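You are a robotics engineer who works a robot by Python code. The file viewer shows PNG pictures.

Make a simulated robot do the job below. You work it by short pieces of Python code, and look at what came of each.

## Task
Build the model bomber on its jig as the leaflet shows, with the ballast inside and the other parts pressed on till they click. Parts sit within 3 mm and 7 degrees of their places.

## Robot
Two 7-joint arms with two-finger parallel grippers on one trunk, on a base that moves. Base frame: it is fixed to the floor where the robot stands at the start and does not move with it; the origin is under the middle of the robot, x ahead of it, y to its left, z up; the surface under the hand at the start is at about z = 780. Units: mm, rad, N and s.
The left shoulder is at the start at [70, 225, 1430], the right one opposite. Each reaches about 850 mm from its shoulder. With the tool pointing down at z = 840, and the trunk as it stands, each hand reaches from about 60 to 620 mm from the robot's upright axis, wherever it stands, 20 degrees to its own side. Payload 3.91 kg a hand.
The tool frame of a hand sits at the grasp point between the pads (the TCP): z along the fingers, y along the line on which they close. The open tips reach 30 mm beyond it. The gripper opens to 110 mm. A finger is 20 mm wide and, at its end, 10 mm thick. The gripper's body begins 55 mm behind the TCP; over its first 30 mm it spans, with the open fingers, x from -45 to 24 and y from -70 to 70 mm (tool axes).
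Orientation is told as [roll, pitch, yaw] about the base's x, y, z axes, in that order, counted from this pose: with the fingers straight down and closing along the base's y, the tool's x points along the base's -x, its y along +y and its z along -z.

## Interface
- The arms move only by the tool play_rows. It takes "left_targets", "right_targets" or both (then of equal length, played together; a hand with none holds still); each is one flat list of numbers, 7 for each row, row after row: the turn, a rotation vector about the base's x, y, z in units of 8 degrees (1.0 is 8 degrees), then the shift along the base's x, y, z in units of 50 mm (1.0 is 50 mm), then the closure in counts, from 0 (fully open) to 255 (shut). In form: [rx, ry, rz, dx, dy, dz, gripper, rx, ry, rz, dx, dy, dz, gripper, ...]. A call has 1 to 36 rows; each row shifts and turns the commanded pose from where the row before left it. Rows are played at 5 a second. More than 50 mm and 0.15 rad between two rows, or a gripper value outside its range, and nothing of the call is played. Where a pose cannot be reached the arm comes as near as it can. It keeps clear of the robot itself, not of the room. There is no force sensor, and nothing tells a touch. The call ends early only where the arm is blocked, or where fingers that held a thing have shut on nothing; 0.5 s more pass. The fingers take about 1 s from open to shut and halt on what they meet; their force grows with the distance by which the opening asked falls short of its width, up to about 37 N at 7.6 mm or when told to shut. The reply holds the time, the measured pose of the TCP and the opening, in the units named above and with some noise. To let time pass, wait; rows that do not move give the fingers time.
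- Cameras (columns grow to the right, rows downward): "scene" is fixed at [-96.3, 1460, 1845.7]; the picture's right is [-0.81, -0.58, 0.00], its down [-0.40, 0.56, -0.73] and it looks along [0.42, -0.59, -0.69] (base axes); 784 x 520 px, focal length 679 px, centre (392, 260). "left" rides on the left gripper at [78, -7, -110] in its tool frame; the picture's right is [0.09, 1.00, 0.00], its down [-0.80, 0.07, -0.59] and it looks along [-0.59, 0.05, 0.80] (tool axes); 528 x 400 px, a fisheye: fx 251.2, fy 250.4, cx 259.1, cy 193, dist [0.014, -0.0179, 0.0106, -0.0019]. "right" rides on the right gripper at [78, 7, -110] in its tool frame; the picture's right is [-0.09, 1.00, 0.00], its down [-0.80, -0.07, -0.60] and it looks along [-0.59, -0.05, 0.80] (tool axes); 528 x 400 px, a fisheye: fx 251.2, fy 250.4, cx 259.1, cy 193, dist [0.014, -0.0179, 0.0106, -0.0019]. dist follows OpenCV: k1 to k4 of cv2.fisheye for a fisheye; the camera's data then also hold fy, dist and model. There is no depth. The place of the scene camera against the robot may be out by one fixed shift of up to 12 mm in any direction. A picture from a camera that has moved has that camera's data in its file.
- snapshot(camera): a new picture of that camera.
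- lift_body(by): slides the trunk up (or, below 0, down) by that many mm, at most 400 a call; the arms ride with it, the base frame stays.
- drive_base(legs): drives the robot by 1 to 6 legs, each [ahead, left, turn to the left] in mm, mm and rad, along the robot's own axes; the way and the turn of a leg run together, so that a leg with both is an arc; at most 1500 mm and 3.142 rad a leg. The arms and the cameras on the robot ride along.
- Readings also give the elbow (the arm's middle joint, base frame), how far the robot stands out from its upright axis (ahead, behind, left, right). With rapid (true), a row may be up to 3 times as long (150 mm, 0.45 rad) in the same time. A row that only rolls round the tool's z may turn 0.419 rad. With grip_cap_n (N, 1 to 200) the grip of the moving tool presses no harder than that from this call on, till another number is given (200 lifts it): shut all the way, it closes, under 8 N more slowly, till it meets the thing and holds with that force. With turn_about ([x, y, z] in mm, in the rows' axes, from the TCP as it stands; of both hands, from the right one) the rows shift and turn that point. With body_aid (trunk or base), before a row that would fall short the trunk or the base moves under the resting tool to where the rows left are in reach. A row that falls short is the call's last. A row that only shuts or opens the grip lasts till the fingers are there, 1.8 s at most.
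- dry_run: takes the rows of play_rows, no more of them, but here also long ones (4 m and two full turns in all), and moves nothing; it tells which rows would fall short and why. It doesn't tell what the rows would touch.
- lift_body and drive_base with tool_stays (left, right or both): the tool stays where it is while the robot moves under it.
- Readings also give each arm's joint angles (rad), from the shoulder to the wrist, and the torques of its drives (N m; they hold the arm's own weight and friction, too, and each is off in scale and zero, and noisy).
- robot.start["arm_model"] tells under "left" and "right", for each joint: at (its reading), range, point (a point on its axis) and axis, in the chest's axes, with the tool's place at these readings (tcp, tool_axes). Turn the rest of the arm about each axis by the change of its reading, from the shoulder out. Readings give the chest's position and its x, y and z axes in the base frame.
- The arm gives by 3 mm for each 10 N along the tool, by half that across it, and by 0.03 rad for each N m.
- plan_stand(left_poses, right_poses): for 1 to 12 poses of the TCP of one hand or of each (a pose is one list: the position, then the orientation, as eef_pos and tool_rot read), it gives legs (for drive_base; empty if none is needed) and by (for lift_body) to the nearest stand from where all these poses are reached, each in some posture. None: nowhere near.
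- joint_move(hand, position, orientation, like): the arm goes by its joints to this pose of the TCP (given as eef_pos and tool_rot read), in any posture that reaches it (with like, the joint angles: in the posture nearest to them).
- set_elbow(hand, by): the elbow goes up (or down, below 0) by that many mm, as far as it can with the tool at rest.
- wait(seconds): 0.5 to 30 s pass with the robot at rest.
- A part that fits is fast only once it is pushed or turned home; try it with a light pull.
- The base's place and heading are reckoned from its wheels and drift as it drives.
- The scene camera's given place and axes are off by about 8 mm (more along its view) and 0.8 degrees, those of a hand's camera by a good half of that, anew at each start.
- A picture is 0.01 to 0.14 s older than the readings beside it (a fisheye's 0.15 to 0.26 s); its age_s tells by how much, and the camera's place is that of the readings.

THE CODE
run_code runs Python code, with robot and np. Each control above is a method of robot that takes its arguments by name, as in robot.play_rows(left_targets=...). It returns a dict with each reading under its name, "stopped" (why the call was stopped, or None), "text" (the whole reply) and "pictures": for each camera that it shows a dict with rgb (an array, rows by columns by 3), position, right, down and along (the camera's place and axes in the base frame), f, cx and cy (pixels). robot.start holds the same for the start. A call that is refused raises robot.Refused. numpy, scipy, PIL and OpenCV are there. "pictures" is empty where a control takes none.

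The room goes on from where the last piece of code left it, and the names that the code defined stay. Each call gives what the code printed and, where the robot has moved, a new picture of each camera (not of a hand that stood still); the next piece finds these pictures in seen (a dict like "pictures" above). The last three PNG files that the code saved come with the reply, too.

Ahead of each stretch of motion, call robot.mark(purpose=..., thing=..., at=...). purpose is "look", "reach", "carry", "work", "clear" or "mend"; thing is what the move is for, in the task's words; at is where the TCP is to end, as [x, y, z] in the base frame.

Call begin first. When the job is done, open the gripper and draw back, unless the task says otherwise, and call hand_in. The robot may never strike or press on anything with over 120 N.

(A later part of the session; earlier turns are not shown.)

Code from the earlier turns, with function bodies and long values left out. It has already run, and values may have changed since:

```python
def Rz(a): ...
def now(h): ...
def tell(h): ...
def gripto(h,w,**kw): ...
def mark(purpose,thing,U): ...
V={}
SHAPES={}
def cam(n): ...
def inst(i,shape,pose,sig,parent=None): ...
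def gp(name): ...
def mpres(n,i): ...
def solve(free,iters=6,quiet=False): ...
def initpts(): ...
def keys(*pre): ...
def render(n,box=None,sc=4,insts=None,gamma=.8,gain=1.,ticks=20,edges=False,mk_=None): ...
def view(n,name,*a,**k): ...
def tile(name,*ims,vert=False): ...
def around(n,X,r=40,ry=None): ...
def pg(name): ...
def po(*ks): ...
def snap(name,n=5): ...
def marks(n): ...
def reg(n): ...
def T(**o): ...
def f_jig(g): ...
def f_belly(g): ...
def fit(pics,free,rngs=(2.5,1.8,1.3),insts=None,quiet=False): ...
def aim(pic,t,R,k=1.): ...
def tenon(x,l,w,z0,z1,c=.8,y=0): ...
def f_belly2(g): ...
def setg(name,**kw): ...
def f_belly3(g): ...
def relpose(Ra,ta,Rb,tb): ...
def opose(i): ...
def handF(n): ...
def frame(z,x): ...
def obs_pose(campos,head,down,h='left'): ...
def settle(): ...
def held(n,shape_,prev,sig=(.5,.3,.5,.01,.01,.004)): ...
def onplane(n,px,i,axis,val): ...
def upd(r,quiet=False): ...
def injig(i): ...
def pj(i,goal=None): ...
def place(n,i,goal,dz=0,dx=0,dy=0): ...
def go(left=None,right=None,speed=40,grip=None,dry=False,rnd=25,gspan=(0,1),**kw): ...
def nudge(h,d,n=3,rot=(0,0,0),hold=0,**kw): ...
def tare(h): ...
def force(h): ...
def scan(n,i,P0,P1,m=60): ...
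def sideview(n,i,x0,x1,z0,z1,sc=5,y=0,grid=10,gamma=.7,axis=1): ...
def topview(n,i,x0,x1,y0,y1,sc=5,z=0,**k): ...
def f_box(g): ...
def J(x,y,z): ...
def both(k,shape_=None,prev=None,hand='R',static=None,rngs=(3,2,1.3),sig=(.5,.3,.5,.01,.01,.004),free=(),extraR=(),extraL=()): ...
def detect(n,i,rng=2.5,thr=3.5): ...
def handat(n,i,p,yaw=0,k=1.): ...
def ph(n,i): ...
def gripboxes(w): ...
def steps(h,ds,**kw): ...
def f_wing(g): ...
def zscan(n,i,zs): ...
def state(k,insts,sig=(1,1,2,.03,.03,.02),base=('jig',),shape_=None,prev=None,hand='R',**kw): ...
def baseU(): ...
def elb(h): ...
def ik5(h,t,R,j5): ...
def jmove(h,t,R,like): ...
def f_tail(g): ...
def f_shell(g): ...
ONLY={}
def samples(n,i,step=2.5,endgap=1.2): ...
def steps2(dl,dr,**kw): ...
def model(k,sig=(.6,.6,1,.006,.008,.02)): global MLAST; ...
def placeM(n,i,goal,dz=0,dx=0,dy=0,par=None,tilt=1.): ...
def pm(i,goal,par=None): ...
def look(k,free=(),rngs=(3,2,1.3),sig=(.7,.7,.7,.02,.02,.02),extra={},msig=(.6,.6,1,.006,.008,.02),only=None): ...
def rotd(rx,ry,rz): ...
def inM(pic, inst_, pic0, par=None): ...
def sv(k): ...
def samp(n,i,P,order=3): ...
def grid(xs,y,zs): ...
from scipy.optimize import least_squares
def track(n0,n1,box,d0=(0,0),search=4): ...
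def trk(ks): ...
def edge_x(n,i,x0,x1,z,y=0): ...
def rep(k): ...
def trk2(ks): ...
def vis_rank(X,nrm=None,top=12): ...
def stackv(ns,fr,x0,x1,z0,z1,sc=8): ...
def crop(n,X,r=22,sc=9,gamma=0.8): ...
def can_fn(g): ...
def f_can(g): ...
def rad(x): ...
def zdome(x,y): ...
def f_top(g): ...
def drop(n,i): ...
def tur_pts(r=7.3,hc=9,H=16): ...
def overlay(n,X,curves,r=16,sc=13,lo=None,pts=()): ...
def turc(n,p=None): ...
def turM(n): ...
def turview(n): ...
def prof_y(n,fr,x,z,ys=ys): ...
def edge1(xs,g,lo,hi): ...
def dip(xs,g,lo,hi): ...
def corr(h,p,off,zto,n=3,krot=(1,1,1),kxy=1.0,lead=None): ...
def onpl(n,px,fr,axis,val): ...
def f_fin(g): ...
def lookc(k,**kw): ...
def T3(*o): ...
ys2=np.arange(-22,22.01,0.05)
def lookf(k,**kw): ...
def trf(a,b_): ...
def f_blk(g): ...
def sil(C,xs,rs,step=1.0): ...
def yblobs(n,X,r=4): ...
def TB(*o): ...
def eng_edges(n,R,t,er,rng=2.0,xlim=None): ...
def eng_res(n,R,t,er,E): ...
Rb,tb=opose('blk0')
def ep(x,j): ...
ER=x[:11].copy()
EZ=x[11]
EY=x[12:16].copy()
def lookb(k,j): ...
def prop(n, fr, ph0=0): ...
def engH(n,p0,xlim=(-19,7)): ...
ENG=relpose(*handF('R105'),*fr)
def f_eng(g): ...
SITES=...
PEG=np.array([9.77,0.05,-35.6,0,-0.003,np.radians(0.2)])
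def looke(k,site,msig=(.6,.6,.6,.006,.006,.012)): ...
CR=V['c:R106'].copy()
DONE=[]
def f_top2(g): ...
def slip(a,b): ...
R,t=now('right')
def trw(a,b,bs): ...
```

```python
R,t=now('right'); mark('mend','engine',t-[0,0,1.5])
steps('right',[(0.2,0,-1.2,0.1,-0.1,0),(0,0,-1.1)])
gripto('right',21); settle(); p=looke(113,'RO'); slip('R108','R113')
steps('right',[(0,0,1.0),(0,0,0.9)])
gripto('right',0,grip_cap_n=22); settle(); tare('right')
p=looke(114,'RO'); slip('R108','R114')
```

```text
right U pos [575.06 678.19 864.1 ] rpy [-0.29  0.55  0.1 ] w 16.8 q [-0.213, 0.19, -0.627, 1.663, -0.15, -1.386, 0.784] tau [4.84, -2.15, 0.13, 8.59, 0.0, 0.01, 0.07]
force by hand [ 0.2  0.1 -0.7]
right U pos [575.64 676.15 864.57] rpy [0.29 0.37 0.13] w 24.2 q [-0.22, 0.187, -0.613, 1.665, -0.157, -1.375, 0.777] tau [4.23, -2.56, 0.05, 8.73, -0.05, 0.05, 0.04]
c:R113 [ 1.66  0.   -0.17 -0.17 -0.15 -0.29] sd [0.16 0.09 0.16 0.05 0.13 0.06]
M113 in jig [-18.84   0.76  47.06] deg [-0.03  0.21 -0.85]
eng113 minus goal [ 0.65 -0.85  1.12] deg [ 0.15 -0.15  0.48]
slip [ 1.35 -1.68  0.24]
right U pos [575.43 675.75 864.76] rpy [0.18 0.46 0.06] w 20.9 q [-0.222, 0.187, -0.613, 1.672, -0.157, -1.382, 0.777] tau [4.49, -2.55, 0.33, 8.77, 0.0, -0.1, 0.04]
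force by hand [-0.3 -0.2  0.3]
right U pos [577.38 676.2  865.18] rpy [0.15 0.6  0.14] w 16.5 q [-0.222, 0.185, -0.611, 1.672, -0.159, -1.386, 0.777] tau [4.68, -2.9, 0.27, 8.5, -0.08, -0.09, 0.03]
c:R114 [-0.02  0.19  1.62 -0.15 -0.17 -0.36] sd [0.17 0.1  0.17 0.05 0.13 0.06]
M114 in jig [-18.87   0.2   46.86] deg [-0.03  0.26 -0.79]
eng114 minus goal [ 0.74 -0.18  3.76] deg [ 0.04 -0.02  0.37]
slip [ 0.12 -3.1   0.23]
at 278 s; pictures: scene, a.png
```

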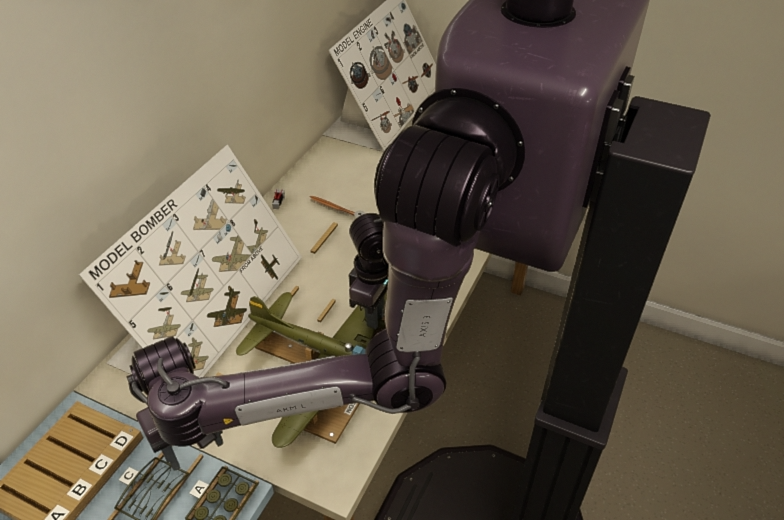

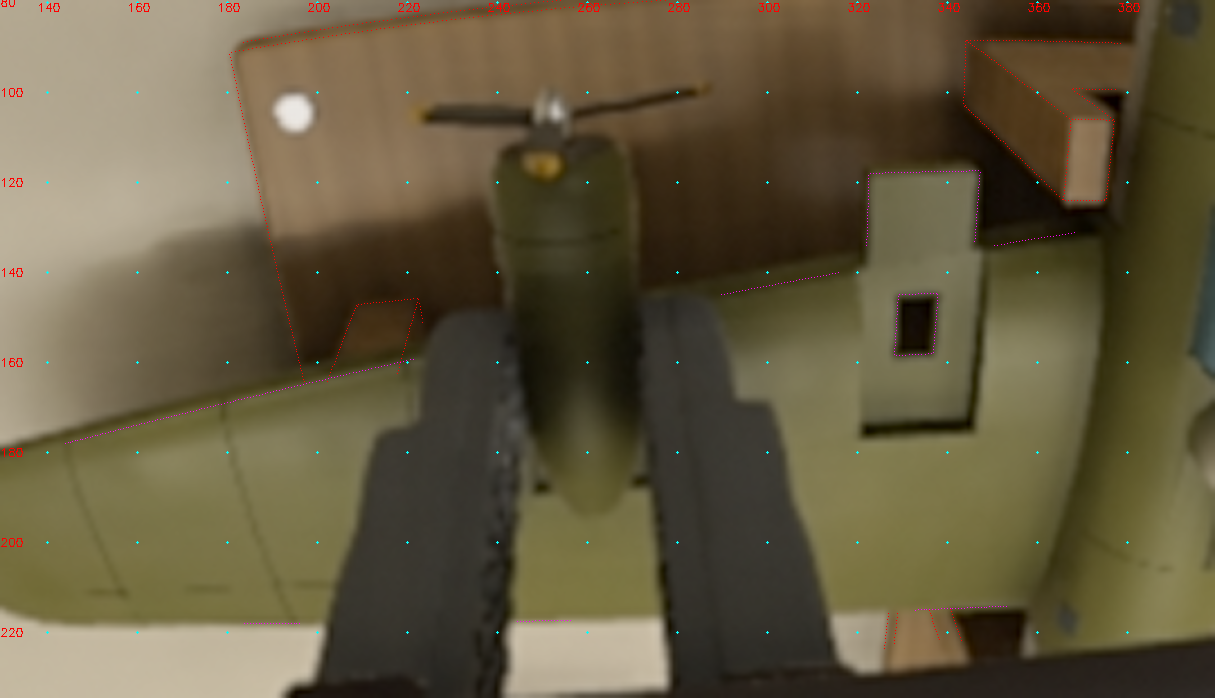

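```python
R,t=now('right'); mark('work','engine',t-[0,0,1.2])
steps('right',[(0.28,0,-1.6,0,0.45,0)]*4+[(0,0,0)])
settle(); force('right'); p=looke(115,'RO',msig=(.6,.6,.6,.01,.01,.012)); slip('R114','R115')
def engW(k,site,ph0=0):
    # propeller tips and tail end on the wing's frame -> pitch of the engine
    n='R%d'%k; Rw,tw=opose('wingM%d'%k); fr=(Rw,tw+Rw@(np.array(SITES[site][:3])-[3,0,0]))
    px=prop(n,fr,ph0); o=[]
    for q,a in zip(px,np.radians(ph0+np.array([90,210,330]))): o.append(onpl(n,q,fr,2,EZ+22.2*np.sin(a)))
    xs=np.arange(10,30,0.05); g=samp(n,fr,np.c_[xs,0*xs,0*xs+EZ])[:,2]
    print(k,'tips',np.round(np.array(o)[:,:2],2).tolist(),'tail',round(edge1(xs,g,18,25),2))
for k in (110,111,113,114,115): engW(k,'RO')
fr=(Rb,tb+Rb@[0,EY[0],0]); px=prop('R105',fr); print([np.round(onpl('R105',q,fr,2,EZ+22.2*np.sin(a))[:2],2).tolist() for q,a in zip(px,np.radians([90,210,330]))])
xs=np.arange(10,30,0.05); print(edge1(xs,samp('R105',fr,np.c_[xs,0*xs,0*xs+EZ])[:,2],18,25))
```

```text
right U pos [577.2  676.93 863.37] rpy [-0.32  2.41  0.08] w 16.5 q [-0.211, 0.152, -0.585, 1.642, -0.173, -1.419, 0.759] tau [4.0, -2.01, -0.12, 5.22, -0.04, 0.59, 0.08]
force by hand [  2.5   2.2 -11.6]
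force by hand [  2.9   2.7 -12.5]
c:R115 [ 1.31 -0.17  1.91 -0.2  -0.17 -0.3 ] sd [0.17 0.1  0.17 0.05 0.14 0.06]
M115 in jig [-19.09   0.13  47.09] deg [-0.07  0.25 -0.8 ]
eng115 minus goal [ 0.9  -0.07  1.69] deg [-0.48  1.9   0.39]
slip [ 0.18 -0.    0.03]
110 tips [[-39.48, 0.14], [-40.03, -18.85], [-39.39, 19.78]] tail 22.89
111 tips [[-39.41, 0.4], [-40.03, -18.97], [-39.35, 19.59]] tail 22.4
113 tips [[-41.04, -0.88], [-38.91, -19.57], [-39.12, 18.16]] tail 24.55
114 tips [[-40.75, -1.33], [-39.12, -19.29], [-39.17, 19.06]] tail 23.83
115 tips [[-39.85, -0.45], [-39.2, -19.27], [-39.5, 17.99]] tail 22.31
[[-39.68, -0.91], [-40.02, -19.71], [-40.12, 18.7]]
21.720931178515702
at 280 s; pictures: scene, a.png
```

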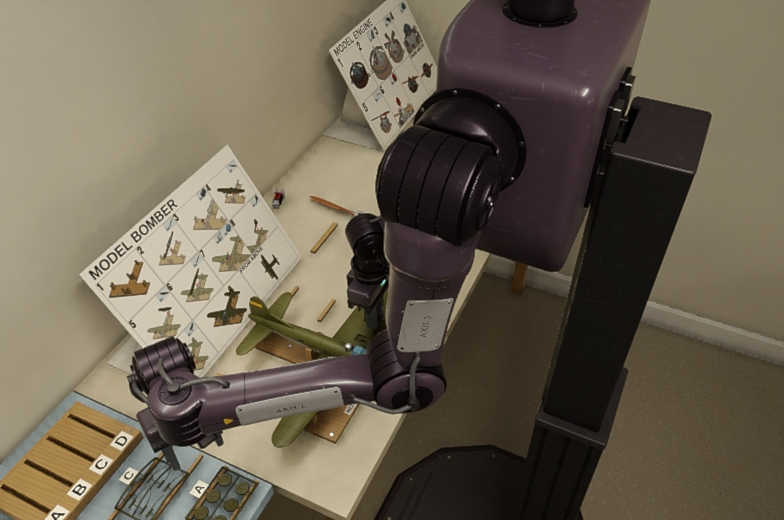

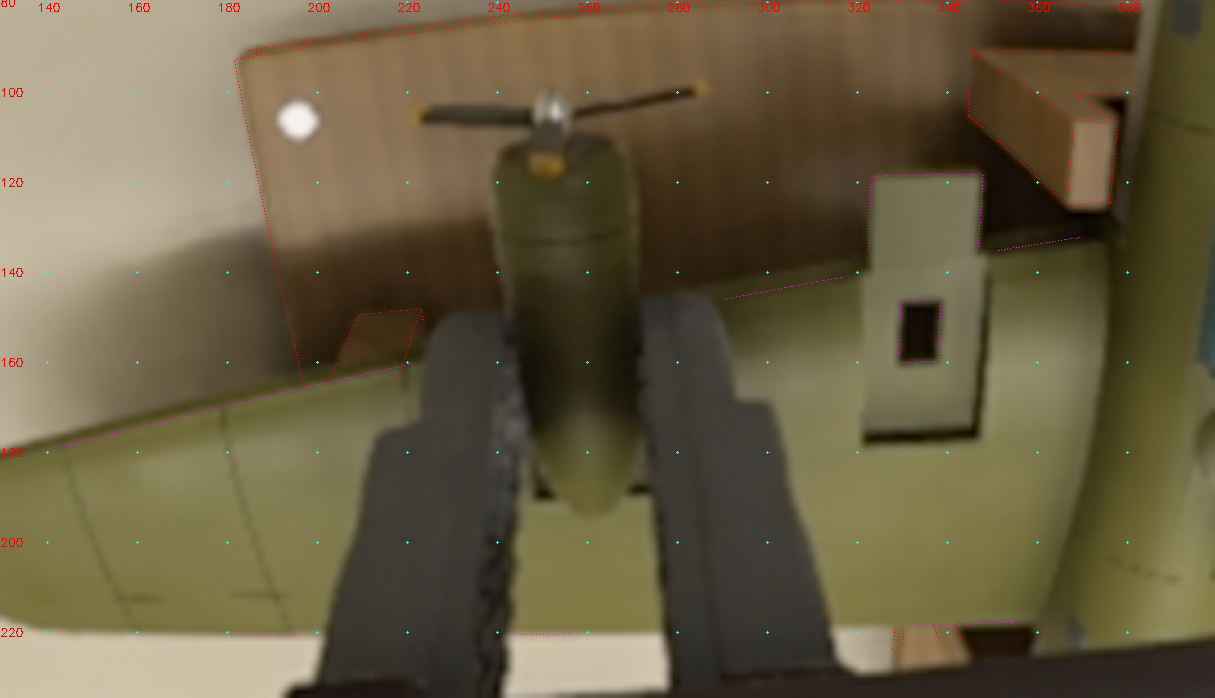

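```python
steps('right',[(0.1,0,-1.7,0,0.3,0)]*2+[(0,0,0)])
settle(); force('right'); p=looke(116,'RO',msig=(.6,.6,.6,.01,.01,.012)); slip('R114','R116'); engW(116,'RO')
steps('right',[(0,0,4,0,-0.15,0)]*2+[(0,0,1.2),(0,0,1.1)])
settle(); force('right'); p=looke(117,'RO',msig=(.6,.6,2,.02,.01,.012)); slip('R114','R117'); engW(117,'RO')
trw('R116','R117',[('tip',(110,178,150,224)),('pad',(316,140,352,184)),('screw',(176,86,206,114)),('canopy',(395,122,436,170))])
```

```text
right U pos [576.76 676.72 864.38] rpy [-0.18  2.95  0.12] w 16.2 q [-0.209, 0.141, -0.576, 1.635, -0.18, -1.424, 0.754] tau [2.94, -2.06, 0.17, 1.8, 0.12, 1.6, 0.01]
force by hand [  6.5   5.2 -25.3]
force by hand [  6.4   4.8 -23.8]
c:R116 [ 2.25 -0.11  0.99 -0.26 -0.26 -0.19] sd [0.18 0.1  0.17 0.05 0.13 0.07]
M116 in jig [-19.04   0.2   47.04] deg [-0.04  0.33 -0.74]
eng116 minus goal [ 0.88 -0.09  1.72] deg [-0.41  2.18  0.45]
slip [ 0.03 -0.09  0.07]
116 tips [[-39.64, -0.43], [-39.33, -19.55], [-39.49, 17.83]] tail 22.25
right U pos [577.66 677.21 864.82] rpy [-0.13  2.99  0.08] w 16.5 q [-0.216, 0.145, -0.574, 1.649, -0.178, -1.428, 0.754] tau [4.98, -2.82, 0.02, 9.4, -0.07, 0.04, 0.02]
force by hand [0.2 0.4 1.9]
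force by hand [0.5 0.3 1.4]
c:R117 [ 1.63 -0.22  1.87 -0.24 -0.15 -0.3 ] sd [0.18 0.1  0.17 0.05 0.14 0.06]
M117 in jig [-19.18   0.73  48.83] deg [ 0.06 -0.71 -0.59]
eng117 minus goal [ 0.99 -0.27  2.25] deg [-0.41  3.39  0.17]
slip [-0.02 -0.13  0.09]
117 tips [[-38.62, -0.33], [-39.18, -19.87], [-39.27, 18.21]] tail 22.46
tip [-0.52  0.24  0.  ]
pad [-0.16 -0.06  0.  ]
screw [ 0.11 -0.74  0.01]
canopy [-0.44 -0.55  0.01]
at 283 s; pictures: scene, a.png
```

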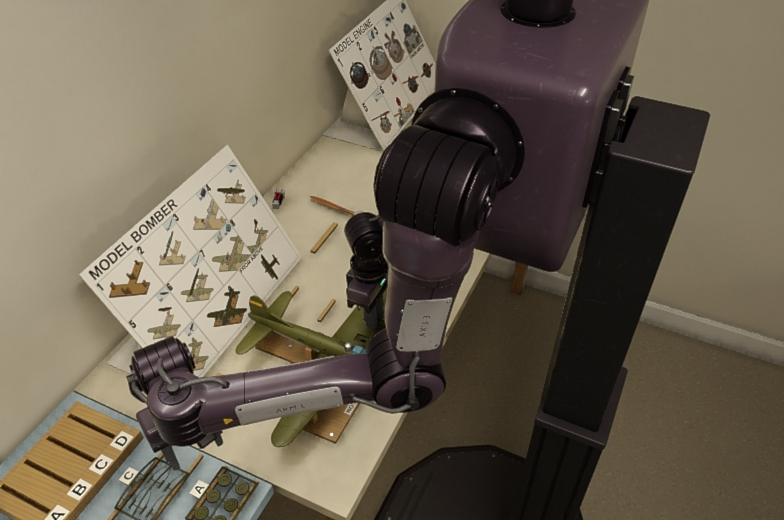

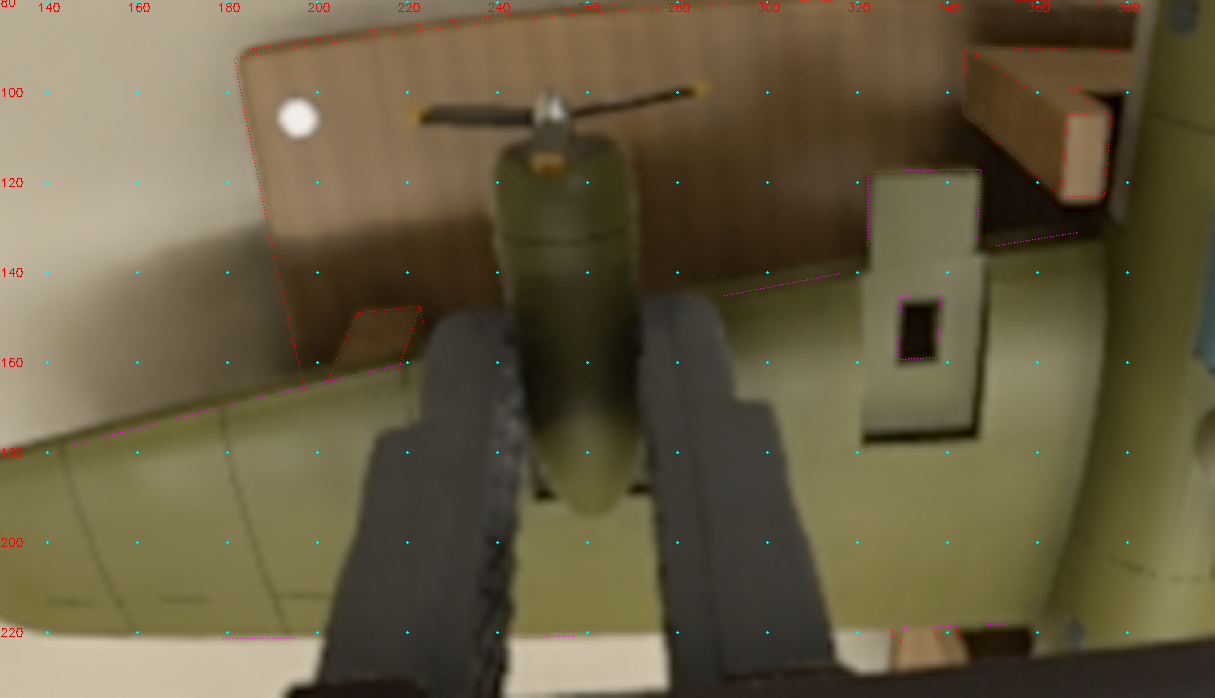

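```python
steps('right',[(0,0,-1.4)])
R,t=now('right'); mark('clear','engine',t+[0,0,45])
gripto('right',26); settle()
V['o:M117'][:]=V['o:M116']
p=looke(118,'RO'); engW(118,'RO')
for k in (117,118): trw('L116','L%d'%k,[('tipR',(2,205,30,232)),('tipL',(115,88,150,125)),('jig',(72,70,100,100))])
```

```text
right U pos [578.29 676.5  865.25] rpy [-0.09  2.8   0.23] w 16.4 q [-0.216, 0.145, -0.571, 1.646, -0.182, -1.424, 0.749] tau [4.77, -3.19, 0.72, 8.93, -0.07, -0.05, 0.06]
force by hand [ 0.3 -0.2  1.2]
right U pos [578.44 676.63 865.39] rpy [0.08 2.44 0.31] w 26.5 q [-0.218, 0.15, -0.574, 1.653, -0.178, -1.419, 0.752] tau [4.35, -3.25, 0.57, 8.86, -0.17, -0.02, -0.04]
c:R118 [ 1.13 -0.22  1.26 -0.25  0.1  -0.42] sd [0.18 0.1  0.18 0.06 0.14 0.07]
M118 in jig [-19.5    0.84  47.6 ] deg [ 0.17 -0.63 -0.33]
eng118 minus goal [ 1.34 -0.33  3.61] deg [-0.28  2.99  0.01]
118 tips [[-38.08, -0.41], [-38.91, -19.75], [-39.07, 18.52]] tail 22.56
tipR [-0.6   0.19  0.  ]
tipL [-0.3   0.25  0.  ]
jig [-0.52 -0.53  0.  ]
tipR [-0.14 -0.01  0.  ]
tipL [-0.45 -0.34  0.  ]
jig [-0.47 -0.33  0.  ]
at 284 s; pictures: scene, right, a.png
```

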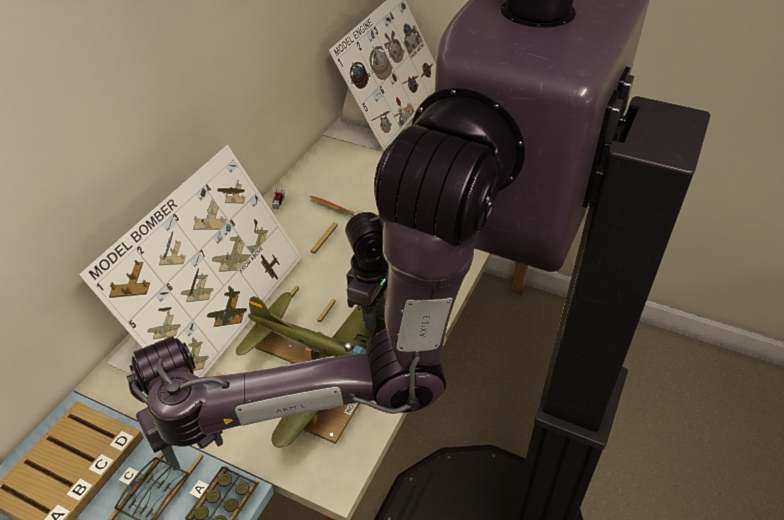

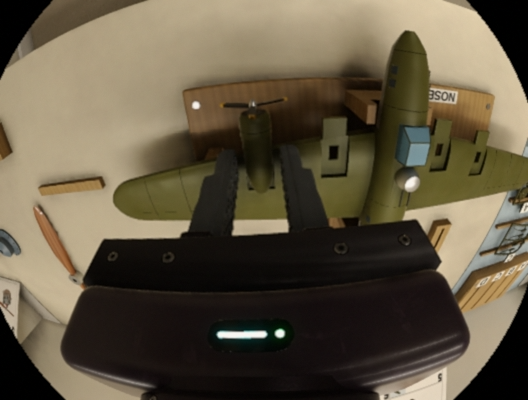

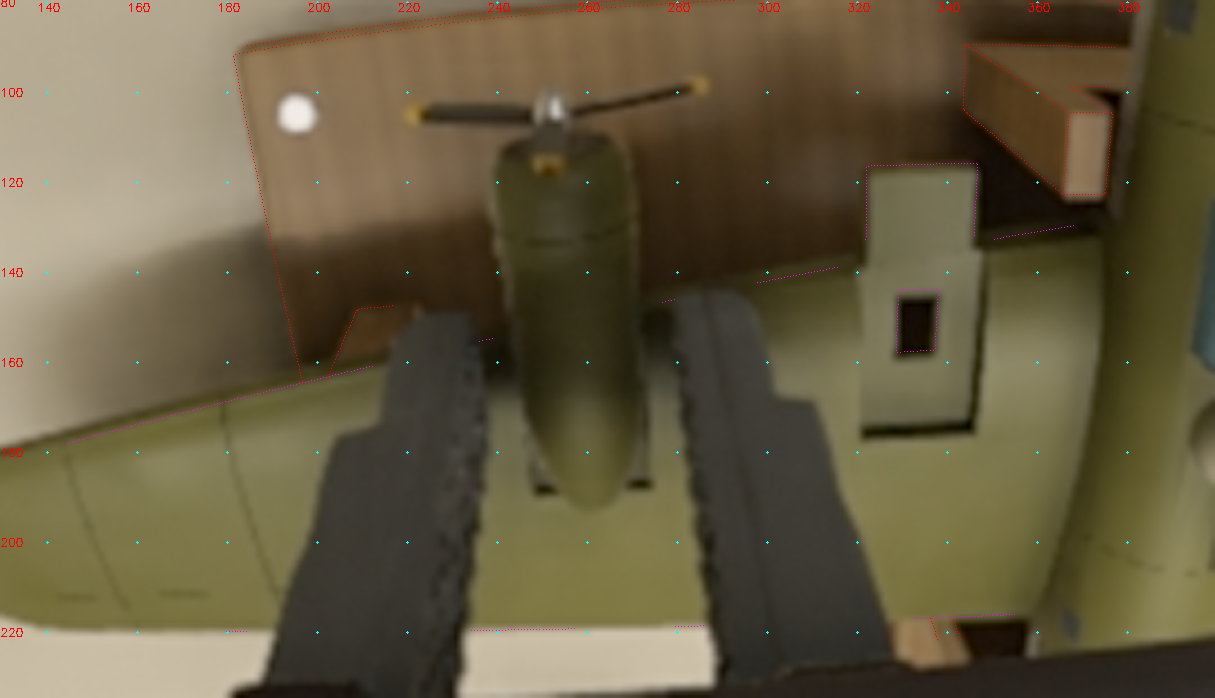

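```python
DONE.append('RO')
V['o:M118'][:]=[-19.1,0.4,47.2,0,0.003,np.radians(-0.6)]
def fetch(j,zg):
    w=handat('R105','blk0',(-6.5,EY[j]+0.0,zg+3),0); Rr,tr=now('right'); zc=max(tr[2]+45,935 if tr[1]>760 else 0)
    mark('reach','engine',w[0]-[0,0,3])
    path=[(np.array([tr[0],tr[1],zc]),None)]
    if tr[1]>760: path+=[(np.array([560,640,zc]),None)]
    path+=[(np.array([532,w[0][1]+60,900.]),None),(w[0]+[0,0,38],w[1]),w]
    go(right=path,speed=34,grip={'right':28},rnd=18); settle()
fetch(1,38.3)
LB='R105'; p=lookb(119,1); LB='R119'
view('R119','a.png',(60,70,380,240),3.8)
```

```text
right U pos [525.46 289.74 838.52] rpy [-0.2   0.15  0.1 ] w 26.5 q [-0.302, -0.023, 0.775, 1.543, -0.648, -1.246, -0.147] tau [2.02, 4.39, 1.73, 8.22, 0.02, -0.09, 0.05]
c:R119 [ 1.26  0.18  0.22  0.08 -0.02 -0.07] sd [0.18 0.38 0.23 0.18 0.19 0.1 ]
hand at engine [-6.58  0.84 40.67] [-0.15  0.13  0.12]
at 289 s; pictures: scene, right, a.png
```

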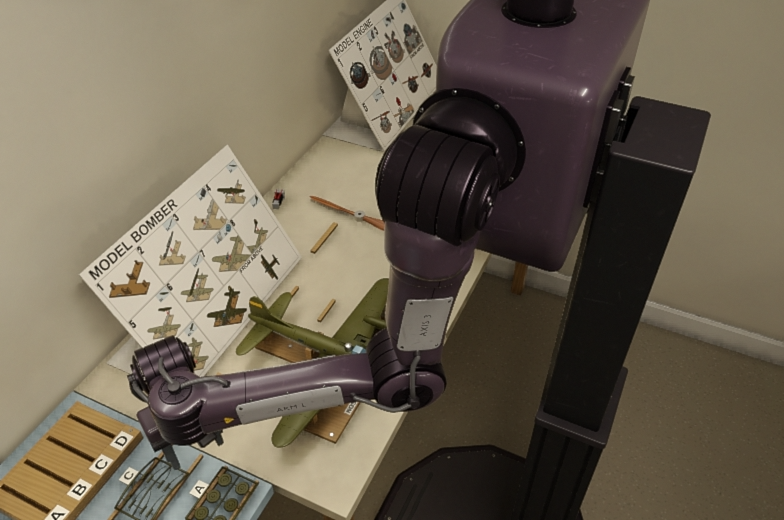

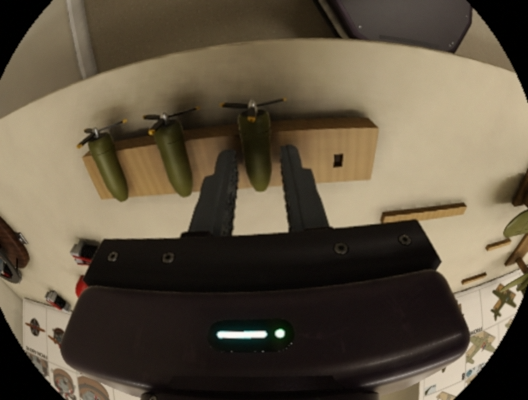

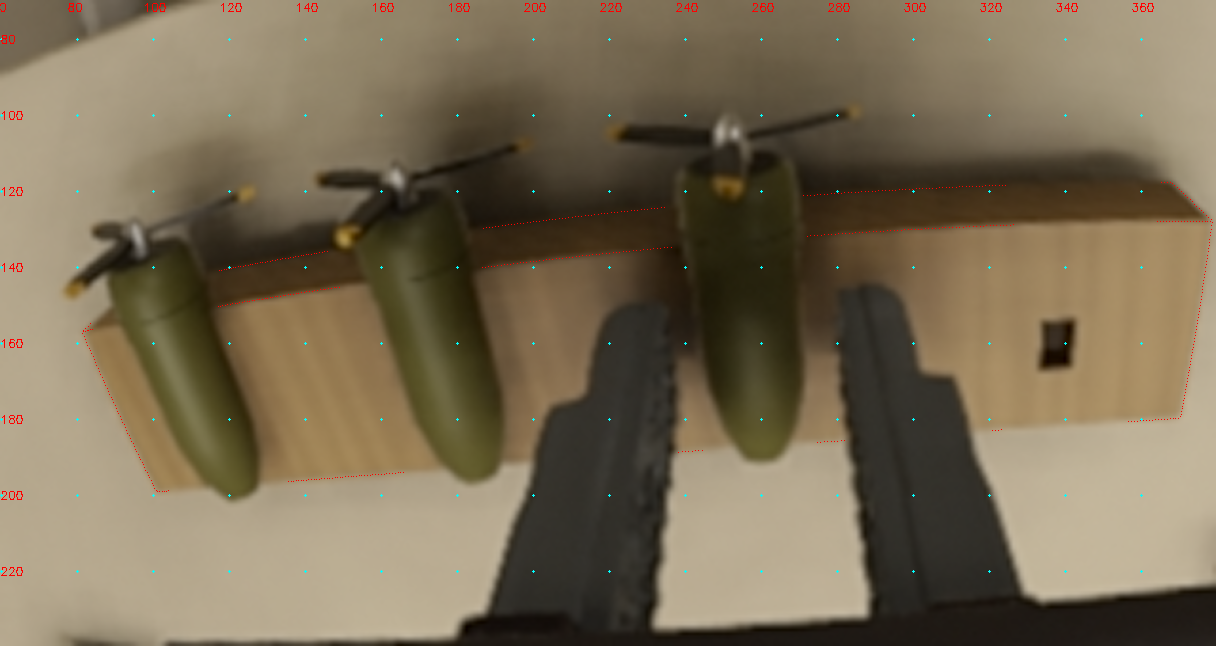

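```python
def grasp(k,j,p,zg):
    global ENG,PEG,LB
    steps('right',[((-6.5-p[0])*0.4,-p[1]*0.42,(zg-p[2])/2)]*2)
    gripto('right',0,grip_cap_n=22); settle()
    lookb(k,j); n='R%d'%k; LB=n
    fr=(Rb,tb+Rb@[0,EY[j],0]); ENG=relpose(*handF(n),*fr); e=engH(n,ENG); print(prop('R%d'%(k-1),fr),prop(n,fr))
    PEG=np.array([ENG[0]+3.0,e[0],ENG[2],0,ENG[4],0.002]); print(PEG)
grasp(120,1,p,38.5)
mark('carry','engine',[570,726,866])
steps('right',[(0,0,1.5),(0,0,1.7)]); settle(); snap('R121'); slip('R120','R121'); print(track('R120','R121',(246,165,272,198),(0,0),2)); tell('right')
tile('a.png',render('R120',(210,90,310,205),5,insts=[]),render('R121',(210,90,310,205),5,insts=[]))
```

```text
right U pos [525.48 286.69 835.59] rpy [-0.11  0.09  0.03] w 26.5 q [-0.3, -0.014, 0.773, 1.527, -0.642, -1.237, -0.15] tau [2.98, 5.08, 2.02, 7.97, -0.08, 0.0, -0.04]
force by hand [-1.1 -5.6  0.3]
right U pos [524.39 287.96 834.57] rpy [0.13 0.31 0.09] w 16.5 q [-0.298, -0.016, 0.777, 1.527, -0.646, -1.241, -0.15] tau [2.53, 4.9, 2.49, 7.58, 0.22, -0.02, 0.04]
c:R120 [ 1.84  0.04  1.89  0.   -0.05 -0.  ] sd [0.17 0.38 0.21 0.18 0.19 0.1 ]
hand at engine [-6.89 -0.86 38.39] [0.09 0.25 0.16]
engine in hand y 0.07 yaw -0.09 rms 0.42 n 50
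[[251.097 119.571]
 [222.195 104.673]
 [283.688  98.848]] [[250.645 121.069]
 [223.473 105.49 ]
 [285.765 100.748]]
[ 10.064   0.068 -38.363   0.     -0.004   0.002]
right U pos [523.57 287.88 838.35] rpy [0.07 0.33 0.01] w 16.5 q [-0.298, -0.021, 0.784, 1.538, -0.654, -1.25, -0.148] tau [2.61, 5.24, 2.1, 8.55, 0.21, -0.08, -0.05]
force by hand [-1.5 -6.6  1. ]
slip [-0.01 -0.01  0.  ]
[-0.086 -0.228  0.006]
right U pos [523.51 287.85 838.32] rpy [0.06 0.35 0.  ] w 16.5 q [-0.298, -0.021, 0.784, 1.538, -0.654, -1.25, -0.148] tau [2.63, 5.37, 2.24, 8.38, 0.23, -0.09, 0.02]
at 293 s; pictures: scene, right, a.png
```

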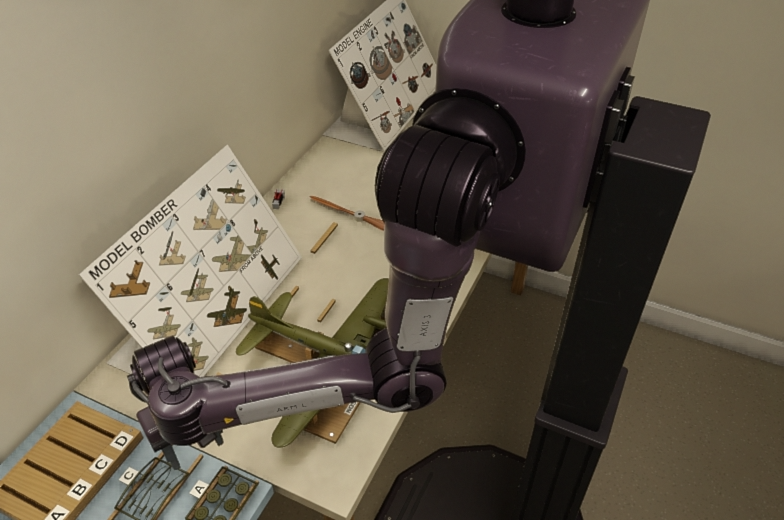

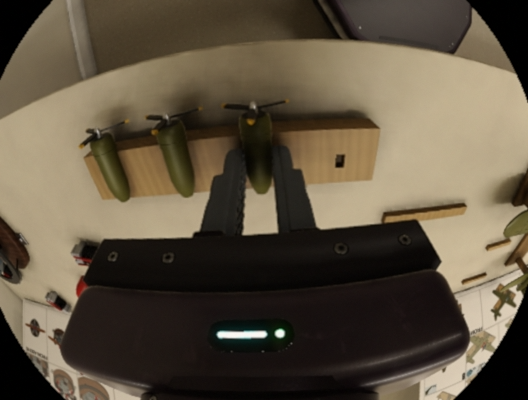

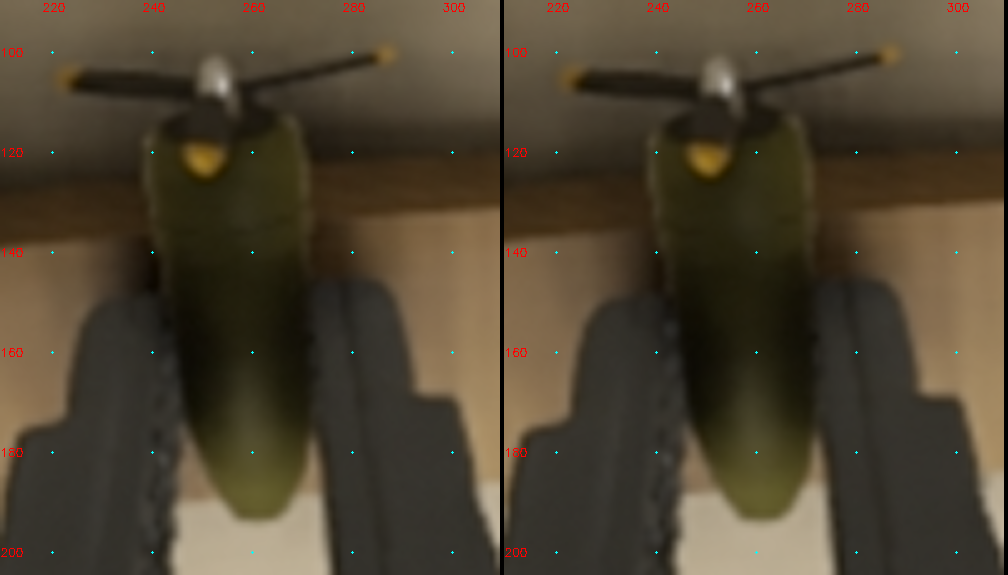

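```python
def rollof(k,j):
    fr=(Rb,tb+Rb@[0,EY[j],0]); o=[]
    for n in ('R%d'%(k-1),'R%d'%k):
        px=prop(n,fr); y=[onpl(n,q,fr,2,EZ+22.2*np.sin(a))[1] for q,a in zip(px,np.radians([90,210,330]))]; o.append(((y[1]+y[2])/2-y[0])/33.3)
    print('roll',np.degrees(o)); return o[1]-o[0]
r_=rollof(120,1); PEG[3]=r_; PEG[1]+=r_*6
def carry(k,site,mref):
    i='eng%d'%k; n='R%d'%k; inst(i,'eng',PEG*[1,1,1,0.6,1,1],[.1]*3+[.001]*3,'t:'+n); keepc=V['c:'+n].copy(); V['c:'+n]=CR.copy()
    w=placeM(n,i,SITES[site],dz=15,par=mref); V['c:'+n]=keepc; print(w[0])
    mark('carry','engine',w[0]-[0,0,15]); Rr,tr=now('right'); zc=935 if site[0]=='L' else 920
    go(right=[(np.array([tr[0],tr[1],885.]),None),(np.array([548,520,zc]),None),(np.r_[w[0][:2],zc],w[1]),w],speed=28,rnd=18); settle()
CR[:]=V['c:R110']
carry(121,'RI','wingM116')
MLAST='M116'; V['o:M116'][5]=np.radians(-0.55)
p=looke(122,'RI'); slip('R121','R122')
```

```text
roll [0.214 2.608]
[568.62  726.848 880.302]
right U pos [568.87 727.59 881.15] rpy [-1.13  0.6  -0.1 ] w 16.5 q [-0.127, 0.155, -0.785, 1.642, -0.096, -1.464, 0.883] tau [4.71, -3.53, 0.52, 9.18, -0.05, -0.16, -0.01]
c:R122 [ 1.83 -0.81  1.27  0.15 -0.33  0.1 ] sd [0.2  0.17 0.14 0.06 0.15 0.07]
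M122 in jig [-18.77  -0.07  46.73] deg [ 0.23  0.05 -0.37]
eng122 minus goal [ 1.23 -0.85 15.24] deg [ 0.99  0.1  -0.04]
slip [-0.57  0.05  0.09]
at 299 s; pictures: scene, right, a.png
```

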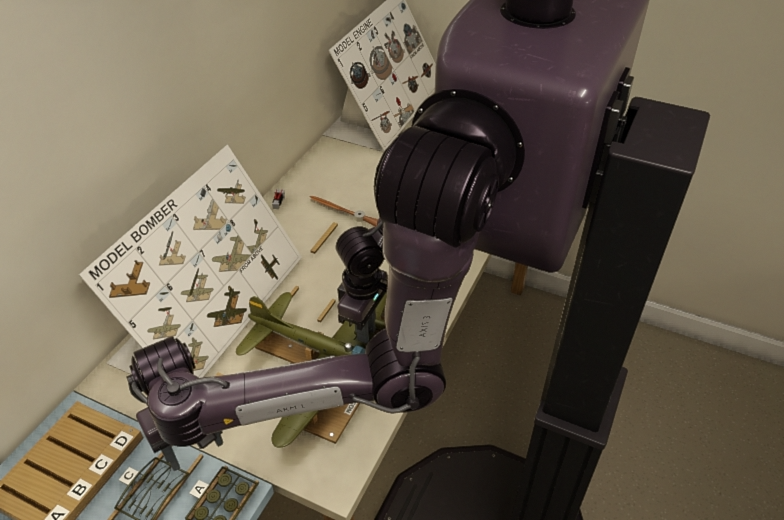

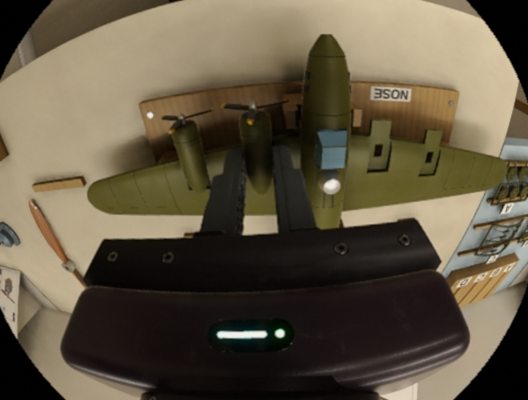

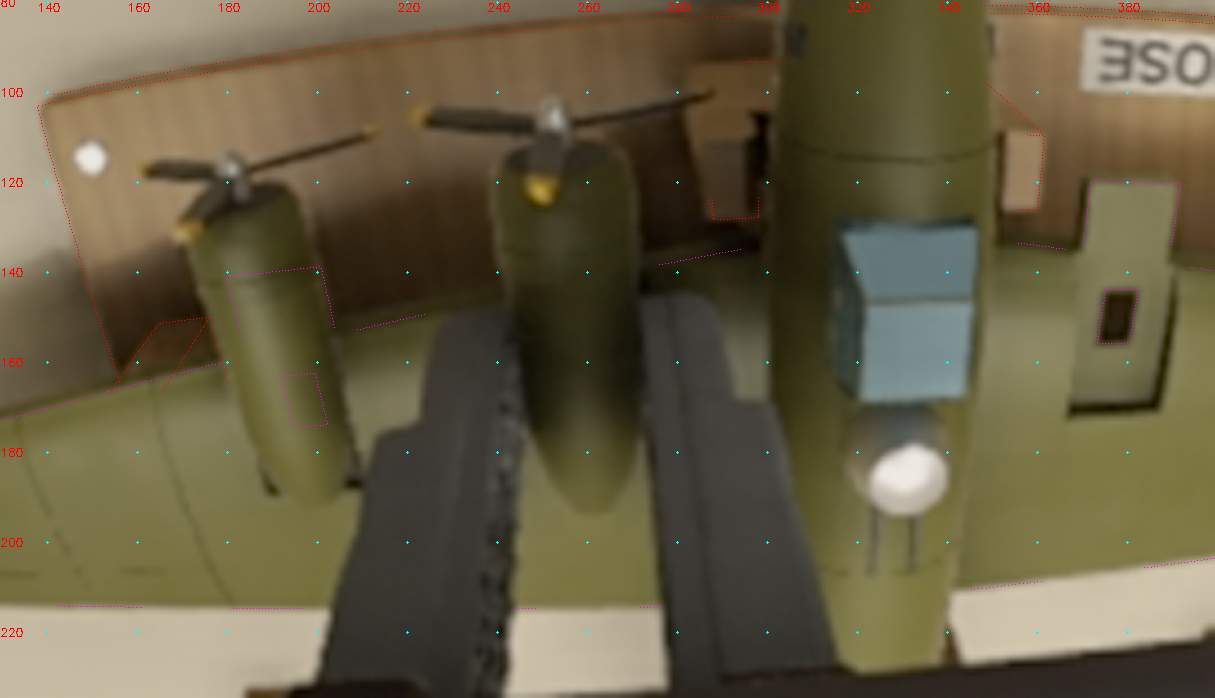

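```python
def wl(sites):
    Sg,_=SHAPES['wing'][0](gp('wing')); k=set()
    for i,s in enumerate(Sg):
        if max(abs(s[0][1]),abs(s[1][1]))<=22: continue
        if any(abs(s[0][1]-SITES[d][1])<9 and abs(s[1][1]-SITES[d][1])<9 for d in sites): continue
        k.add(i)
    ONLY[('*','wing')]=k; print(len(k))
wl(DONE+['RI'])
fit(['R122'],['c:R122','o:M122'],quiet=True); pj('M122'); p=pm('eng122',SITES['RI'],par='wingM122')
def inhand(n):
    Rh,th=handF(n); fr=(Rh,th+Rh@(PEG[:3]*[1,0,1]-[3,0,0])); px=prop(n,fr)
    P=np.array([onpl(n,q,fr,2,EZ+22.2*np.sin(a)) for q,a in zip(px,np.radians([90,210,330]))]); y=P[:,1]
    print(n,'hub',np.round(P.mean(0)[:2],2),'roll',round(np.degrees(((y[1]+y[2])/2-y[0])/33.3),2),np.round(y,2))
inhand('R121'); inhand('R122')
corr('right',p,PEG[:3],8.3,n=4,krot=(0,.5,.5),kxy=0.9,lead=2)
tare('right'); p=looke(123,'RI'); inhand('R123')
```

```text
22
M122 in jig [-19.03  -0.55  47.17] deg [ 0.13  0.36 -0.42]
eng122 minus goal [ 1.54 -0.41 14.38] deg [ 1.08 -0.23 -0.  ]
R121 hub [-40.     0.12] roll 2.42 [ -0.81 -18.68  19.86]
R122 hub [-39.71   0.25] roll 1.96 [ -0.51 -18.99  20.26]
corr [-1.3   0.37 -6.06] [-0.    0.12  0.  ]
right U pos [568.4  728.56 874.23] rpy [-1.36  0.72 -0.21] w 16.5 q [-0.12, 0.154, -0.796, 1.62, -0.091, -1.447, 0.888] tau [5.68, -4.5, 0.44, 9.06, -0.03, -0.04, 0.0]
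force by hand [0.5 0.4 2.3]
c:R123 [ 1.56 -1.62  0.72  0.21 -0.27  0.08] sd [0.19 0.16 0.14 0.06 0.15 0.06]
M123 in jig [-19.02  -0.54  47.14] deg [ 0.19  0.45 -0.4 ]
eng123 minus goal [0.37 0.77 9.33] deg [ 1.07 -0.25 -0.  ]
R123 hub [-39.67  -0.02] roll 1.59 [ -0.63 -18.96  19.54]
at 300 s; pictures: scene, right, a.png
```

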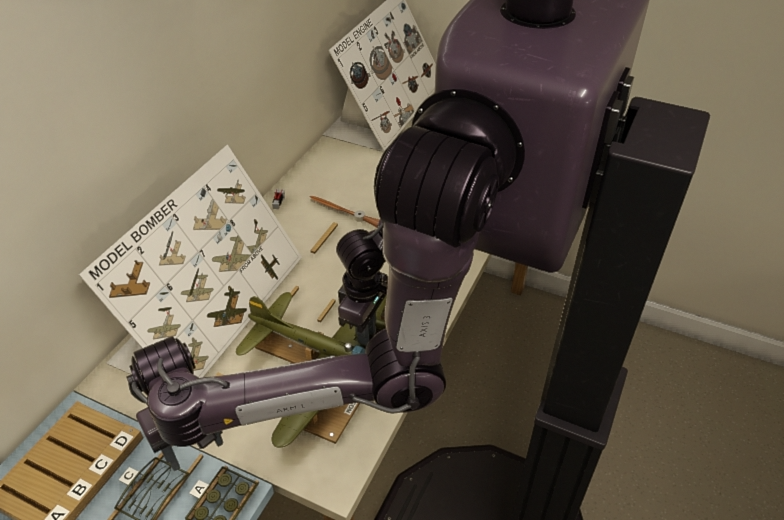

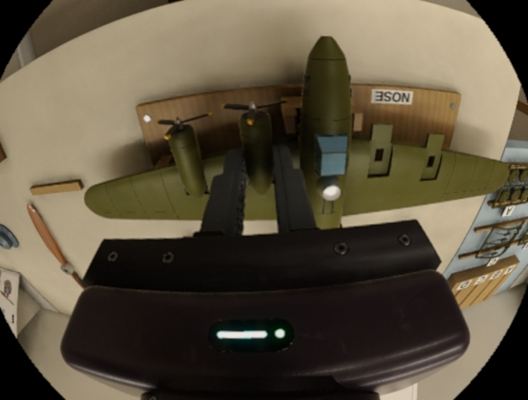

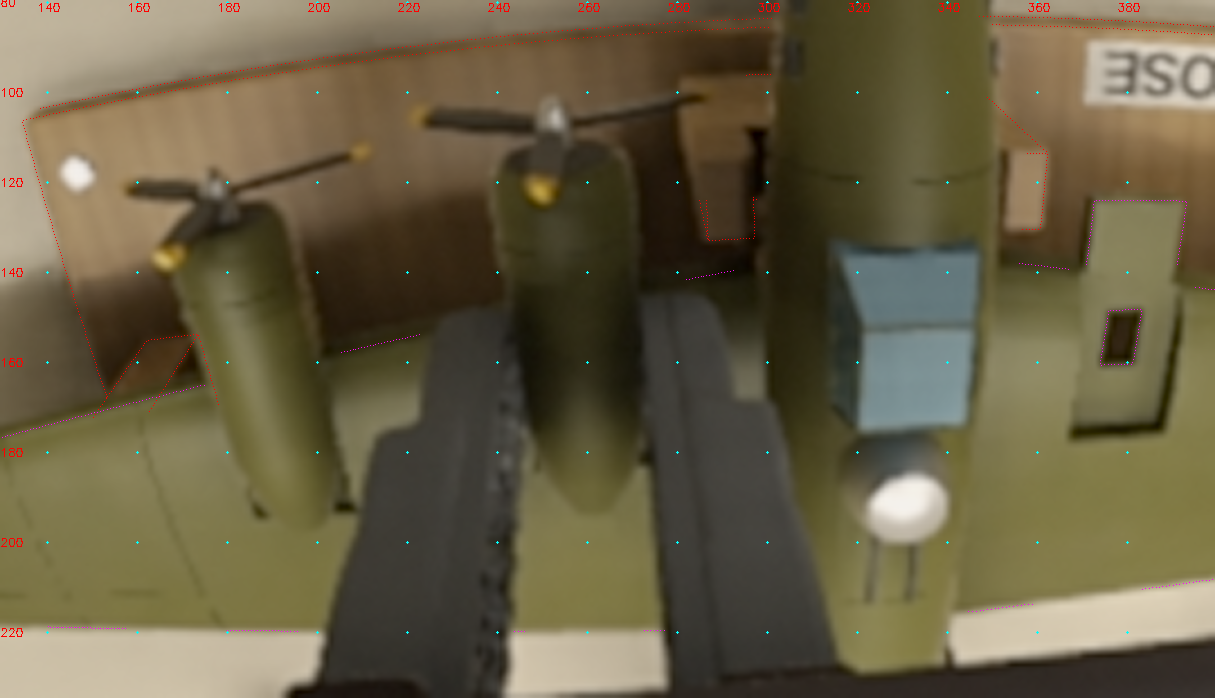

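```python
def engY(k,site,xlim=None):
    n='R%d'%k; Rw,tw=opose('wingM%d'%k); x=np.zeros(2)
    def f(x): return Rw@Rz(x[1]),tw+Rw@(np.array(SITES[site][:3])+[-3,x[0],EZ])
    for it in range(2):
        E=eng_edges(n,*f(x),ER,xlim=xlim); r=least_squares(lambda x:np.r_[eng_res(n,*f(x),ER,E),x[1]*100],x,loss='soft_l1',f_scale=0.3); x=r.x
    print(site,'engine y %.2f yaw %.2f'%(x[0],np.degrees(x[1])),len(r.fun))
def fusY(k,xs=(-118,-112,-106)):
    n='R%d'%k; Rm,tm=opose('M%d'%k); C=Rm.T@(cam(n)['position']-tm); a=np.arctan2(C[1],C[2]); o=[]
    for x in xs:
        g=np.mean([samp(n,(Rm,tm),np.stack([0*ys2+xx,ys2*np.cos(a),-ys2*np.sin(a)],-1)) for xx in np.arange(x-2,x+2.1,0.5)],0); g=g[:,0]
        r=rad(x); o.append(round((edge1(ys2,g,-r-2,-r+2)+edge1(ys2,g,r-2,r+2))/2/np.cos(a),2))
    g=np.mean([prof_y(n,(Rm,tm),xx,24.5,ys2) for xx in np.arange(-78,-70,0.5)],0)
    print('fuselage y',o,'canopy y',round((edge1(ys2,g,-9,-6)+edge1(ys2,g,6,9))/2,2))
engY(123,'RO'); fusY(123); fusY(110); fusY(93); engY(111,'RO',xlim=(-19,7))
```

```text
RO engine y 0.25 yaw 1.14 93
fuselage y [np.float64(0.21), np.float64(0.38), np.float64(-0.11)] canopy y -0.07
fuselage y [np.float64(0.15), np.float64(0.73), np.float64(-0.17)] canopy y 0.08
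fuselage y [np.float64(0.65), np.float64(0.22), np.float64(0.46)] canopy y 0.11
RO engine y 0.03 yaw -0.53 49
at 300 s; pictures: none, as the robot has not moved
```

```python
steps('right',[(-0.3,-0.6,-0.8),(0,0,-1.3),(0,0,-1.3),(0,0,-1.2),(0,0,-1.2)])
settle(); force('right'); p=looke(124,'RI'); slip('R123','R124')
```

```text
right U pos [568.43 726.72 868.91] rpy [-1.29  0.73 -0.23] w 16.5 q [-0.119, 0.154, -0.798, 1.604, -0.089, -1.433, 0.888] tau [5.36, -4.7, 0.24, 8.45, -0.02, -0.11, 0.0]
force by hand [-0.3  0.2 -0.6]
force by hand [-0.5  0.4 -0. ]
c:R124 [ 1.59 -0.88  0.86  0.06 -0.34  0.07] sd [0.18 0.14 0.13 0.06 0.14 0.07]
M124 in jig [-19.13  -0.62  47.34] deg [ 0.11  0.37 -0.49]
eng124 minus goal [0.27 0.34 3.45] deg [ 1.07 -0.22  0.05]
slip [0.04 0.01 0.02]
at 302 s; pictures: scene, right, a.png
```

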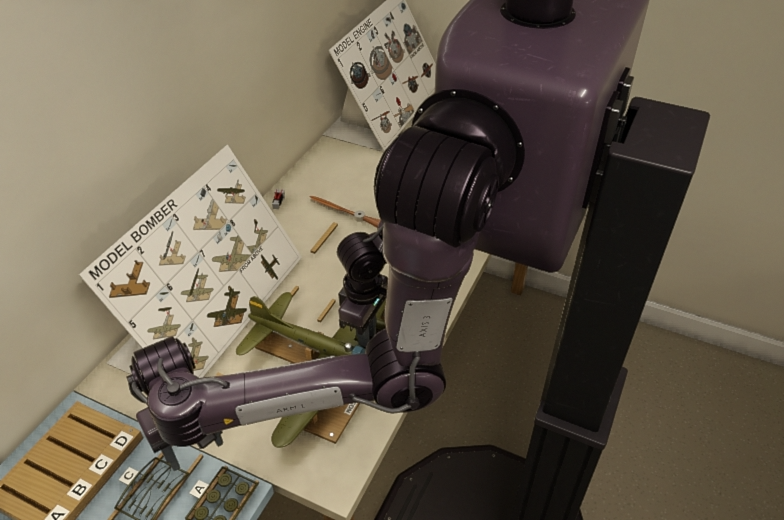

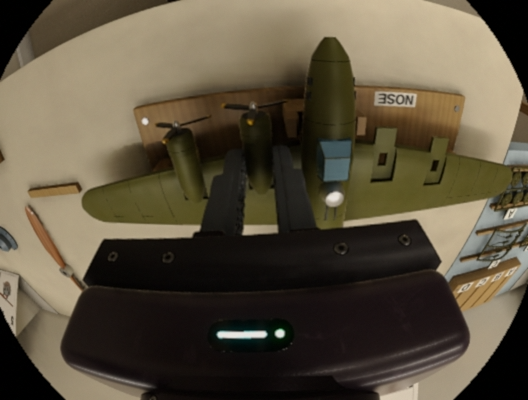

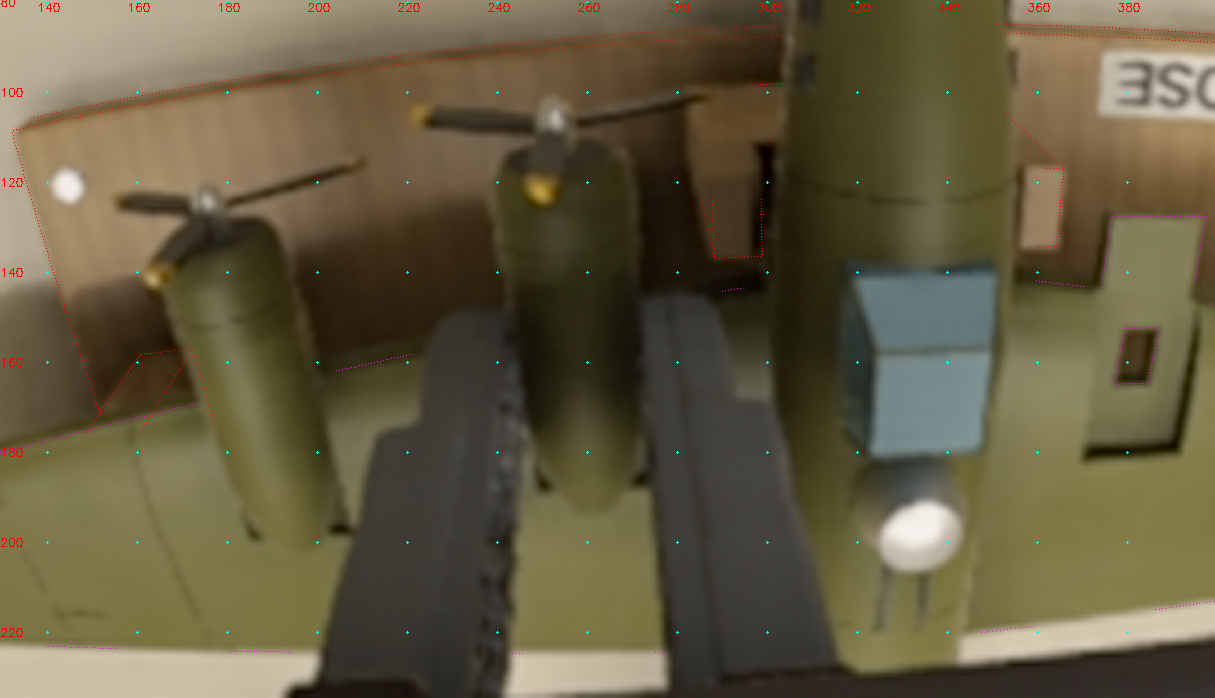

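```python
steps('right',[(-0.1,-0.1,-1.3,0,0.1,0),(0,0,-1.3,0,0.1,0)])
settle(); F_=force('right'); p=looke(125,'RI'); engW(125,'RI')
if p[2]<2.0:
    R,t=now('right'); mark('work','engine',t-[0,0,1.2])
    steps('right',[(0.05,0,-1.7,0.1,0.1,0)]*5+[(0,0,0)])
    settle(); force('right'); p=looke(126,'RI'); slip('R125','R126'); engW(126,'RI'); inhand('R126')
```

```text
right U pos [567.8  726.52 866.71] rpy [-1.37  1.04 -0.11] w 16.5 q [-0.117, 0.148, -0.794, 1.593, -0.091, -1.431, 0.885] tau [4.42, -4.16, 0.28, 7.75, -0.26, -0.38, -0.06]
force by hand [-1.8 -0.4 -1.3]
force by hand [-2.5 -0.7 -0.9]
c:R125 [ 1.85 -0.54  0.31 -0.09 -0.31 -0.1 ] sd [0.17 0.15 0.13 0.06 0.13 0.06]
M125 in jig [-19.66  -0.5   47.36] deg [ 0.06  0.29 -0.41]
eng125 minus goal [0.12 0.08 0.62] deg [ 0.86  0.17 -0.07]
125 tips [[-38.88, 0.07], [-39.58, -19.66], [-39.07, 19.39]] tail 22.45
right U pos [568.38 726.27 863.42] rpy [-0.9   1.05 -0.06] w 16.1 q [-0.12, 0.141, -0.782, 1.583, -0.096, -1.419, 0.876] tau [1.13, -2.58, 0.03, 2.36, -0.32, 0.55, -0.02]
force by hand [  0.5   3.7 -20.3]
force by hand [  0.8   3.8 -20.6]
c:R126 [ 1.49  0.27  2.37 -0.13 -0.41 -0.19] sd [0.17 0.13 0.14 0.05 0.13 0.06]
M126 in jig [-19.63  -0.19  47.4 ] deg [-0.   0.3 -0.5]
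eng126 minus goal [ 0.5   0.48 -0.66] deg [ 1.37  0.12 -0.05]
slip [ 0.28 -0.24  0.07]
126 tips [[-39.37, 0.2], [-39.77, -19.02], [-39.02, 19.87]] tail 22.2
R126 hub [-39.79  -0.01] roll 1.5 [ -0.59 -19.19  19.76]
at 306 s; pictures: scene, right, a.png
```

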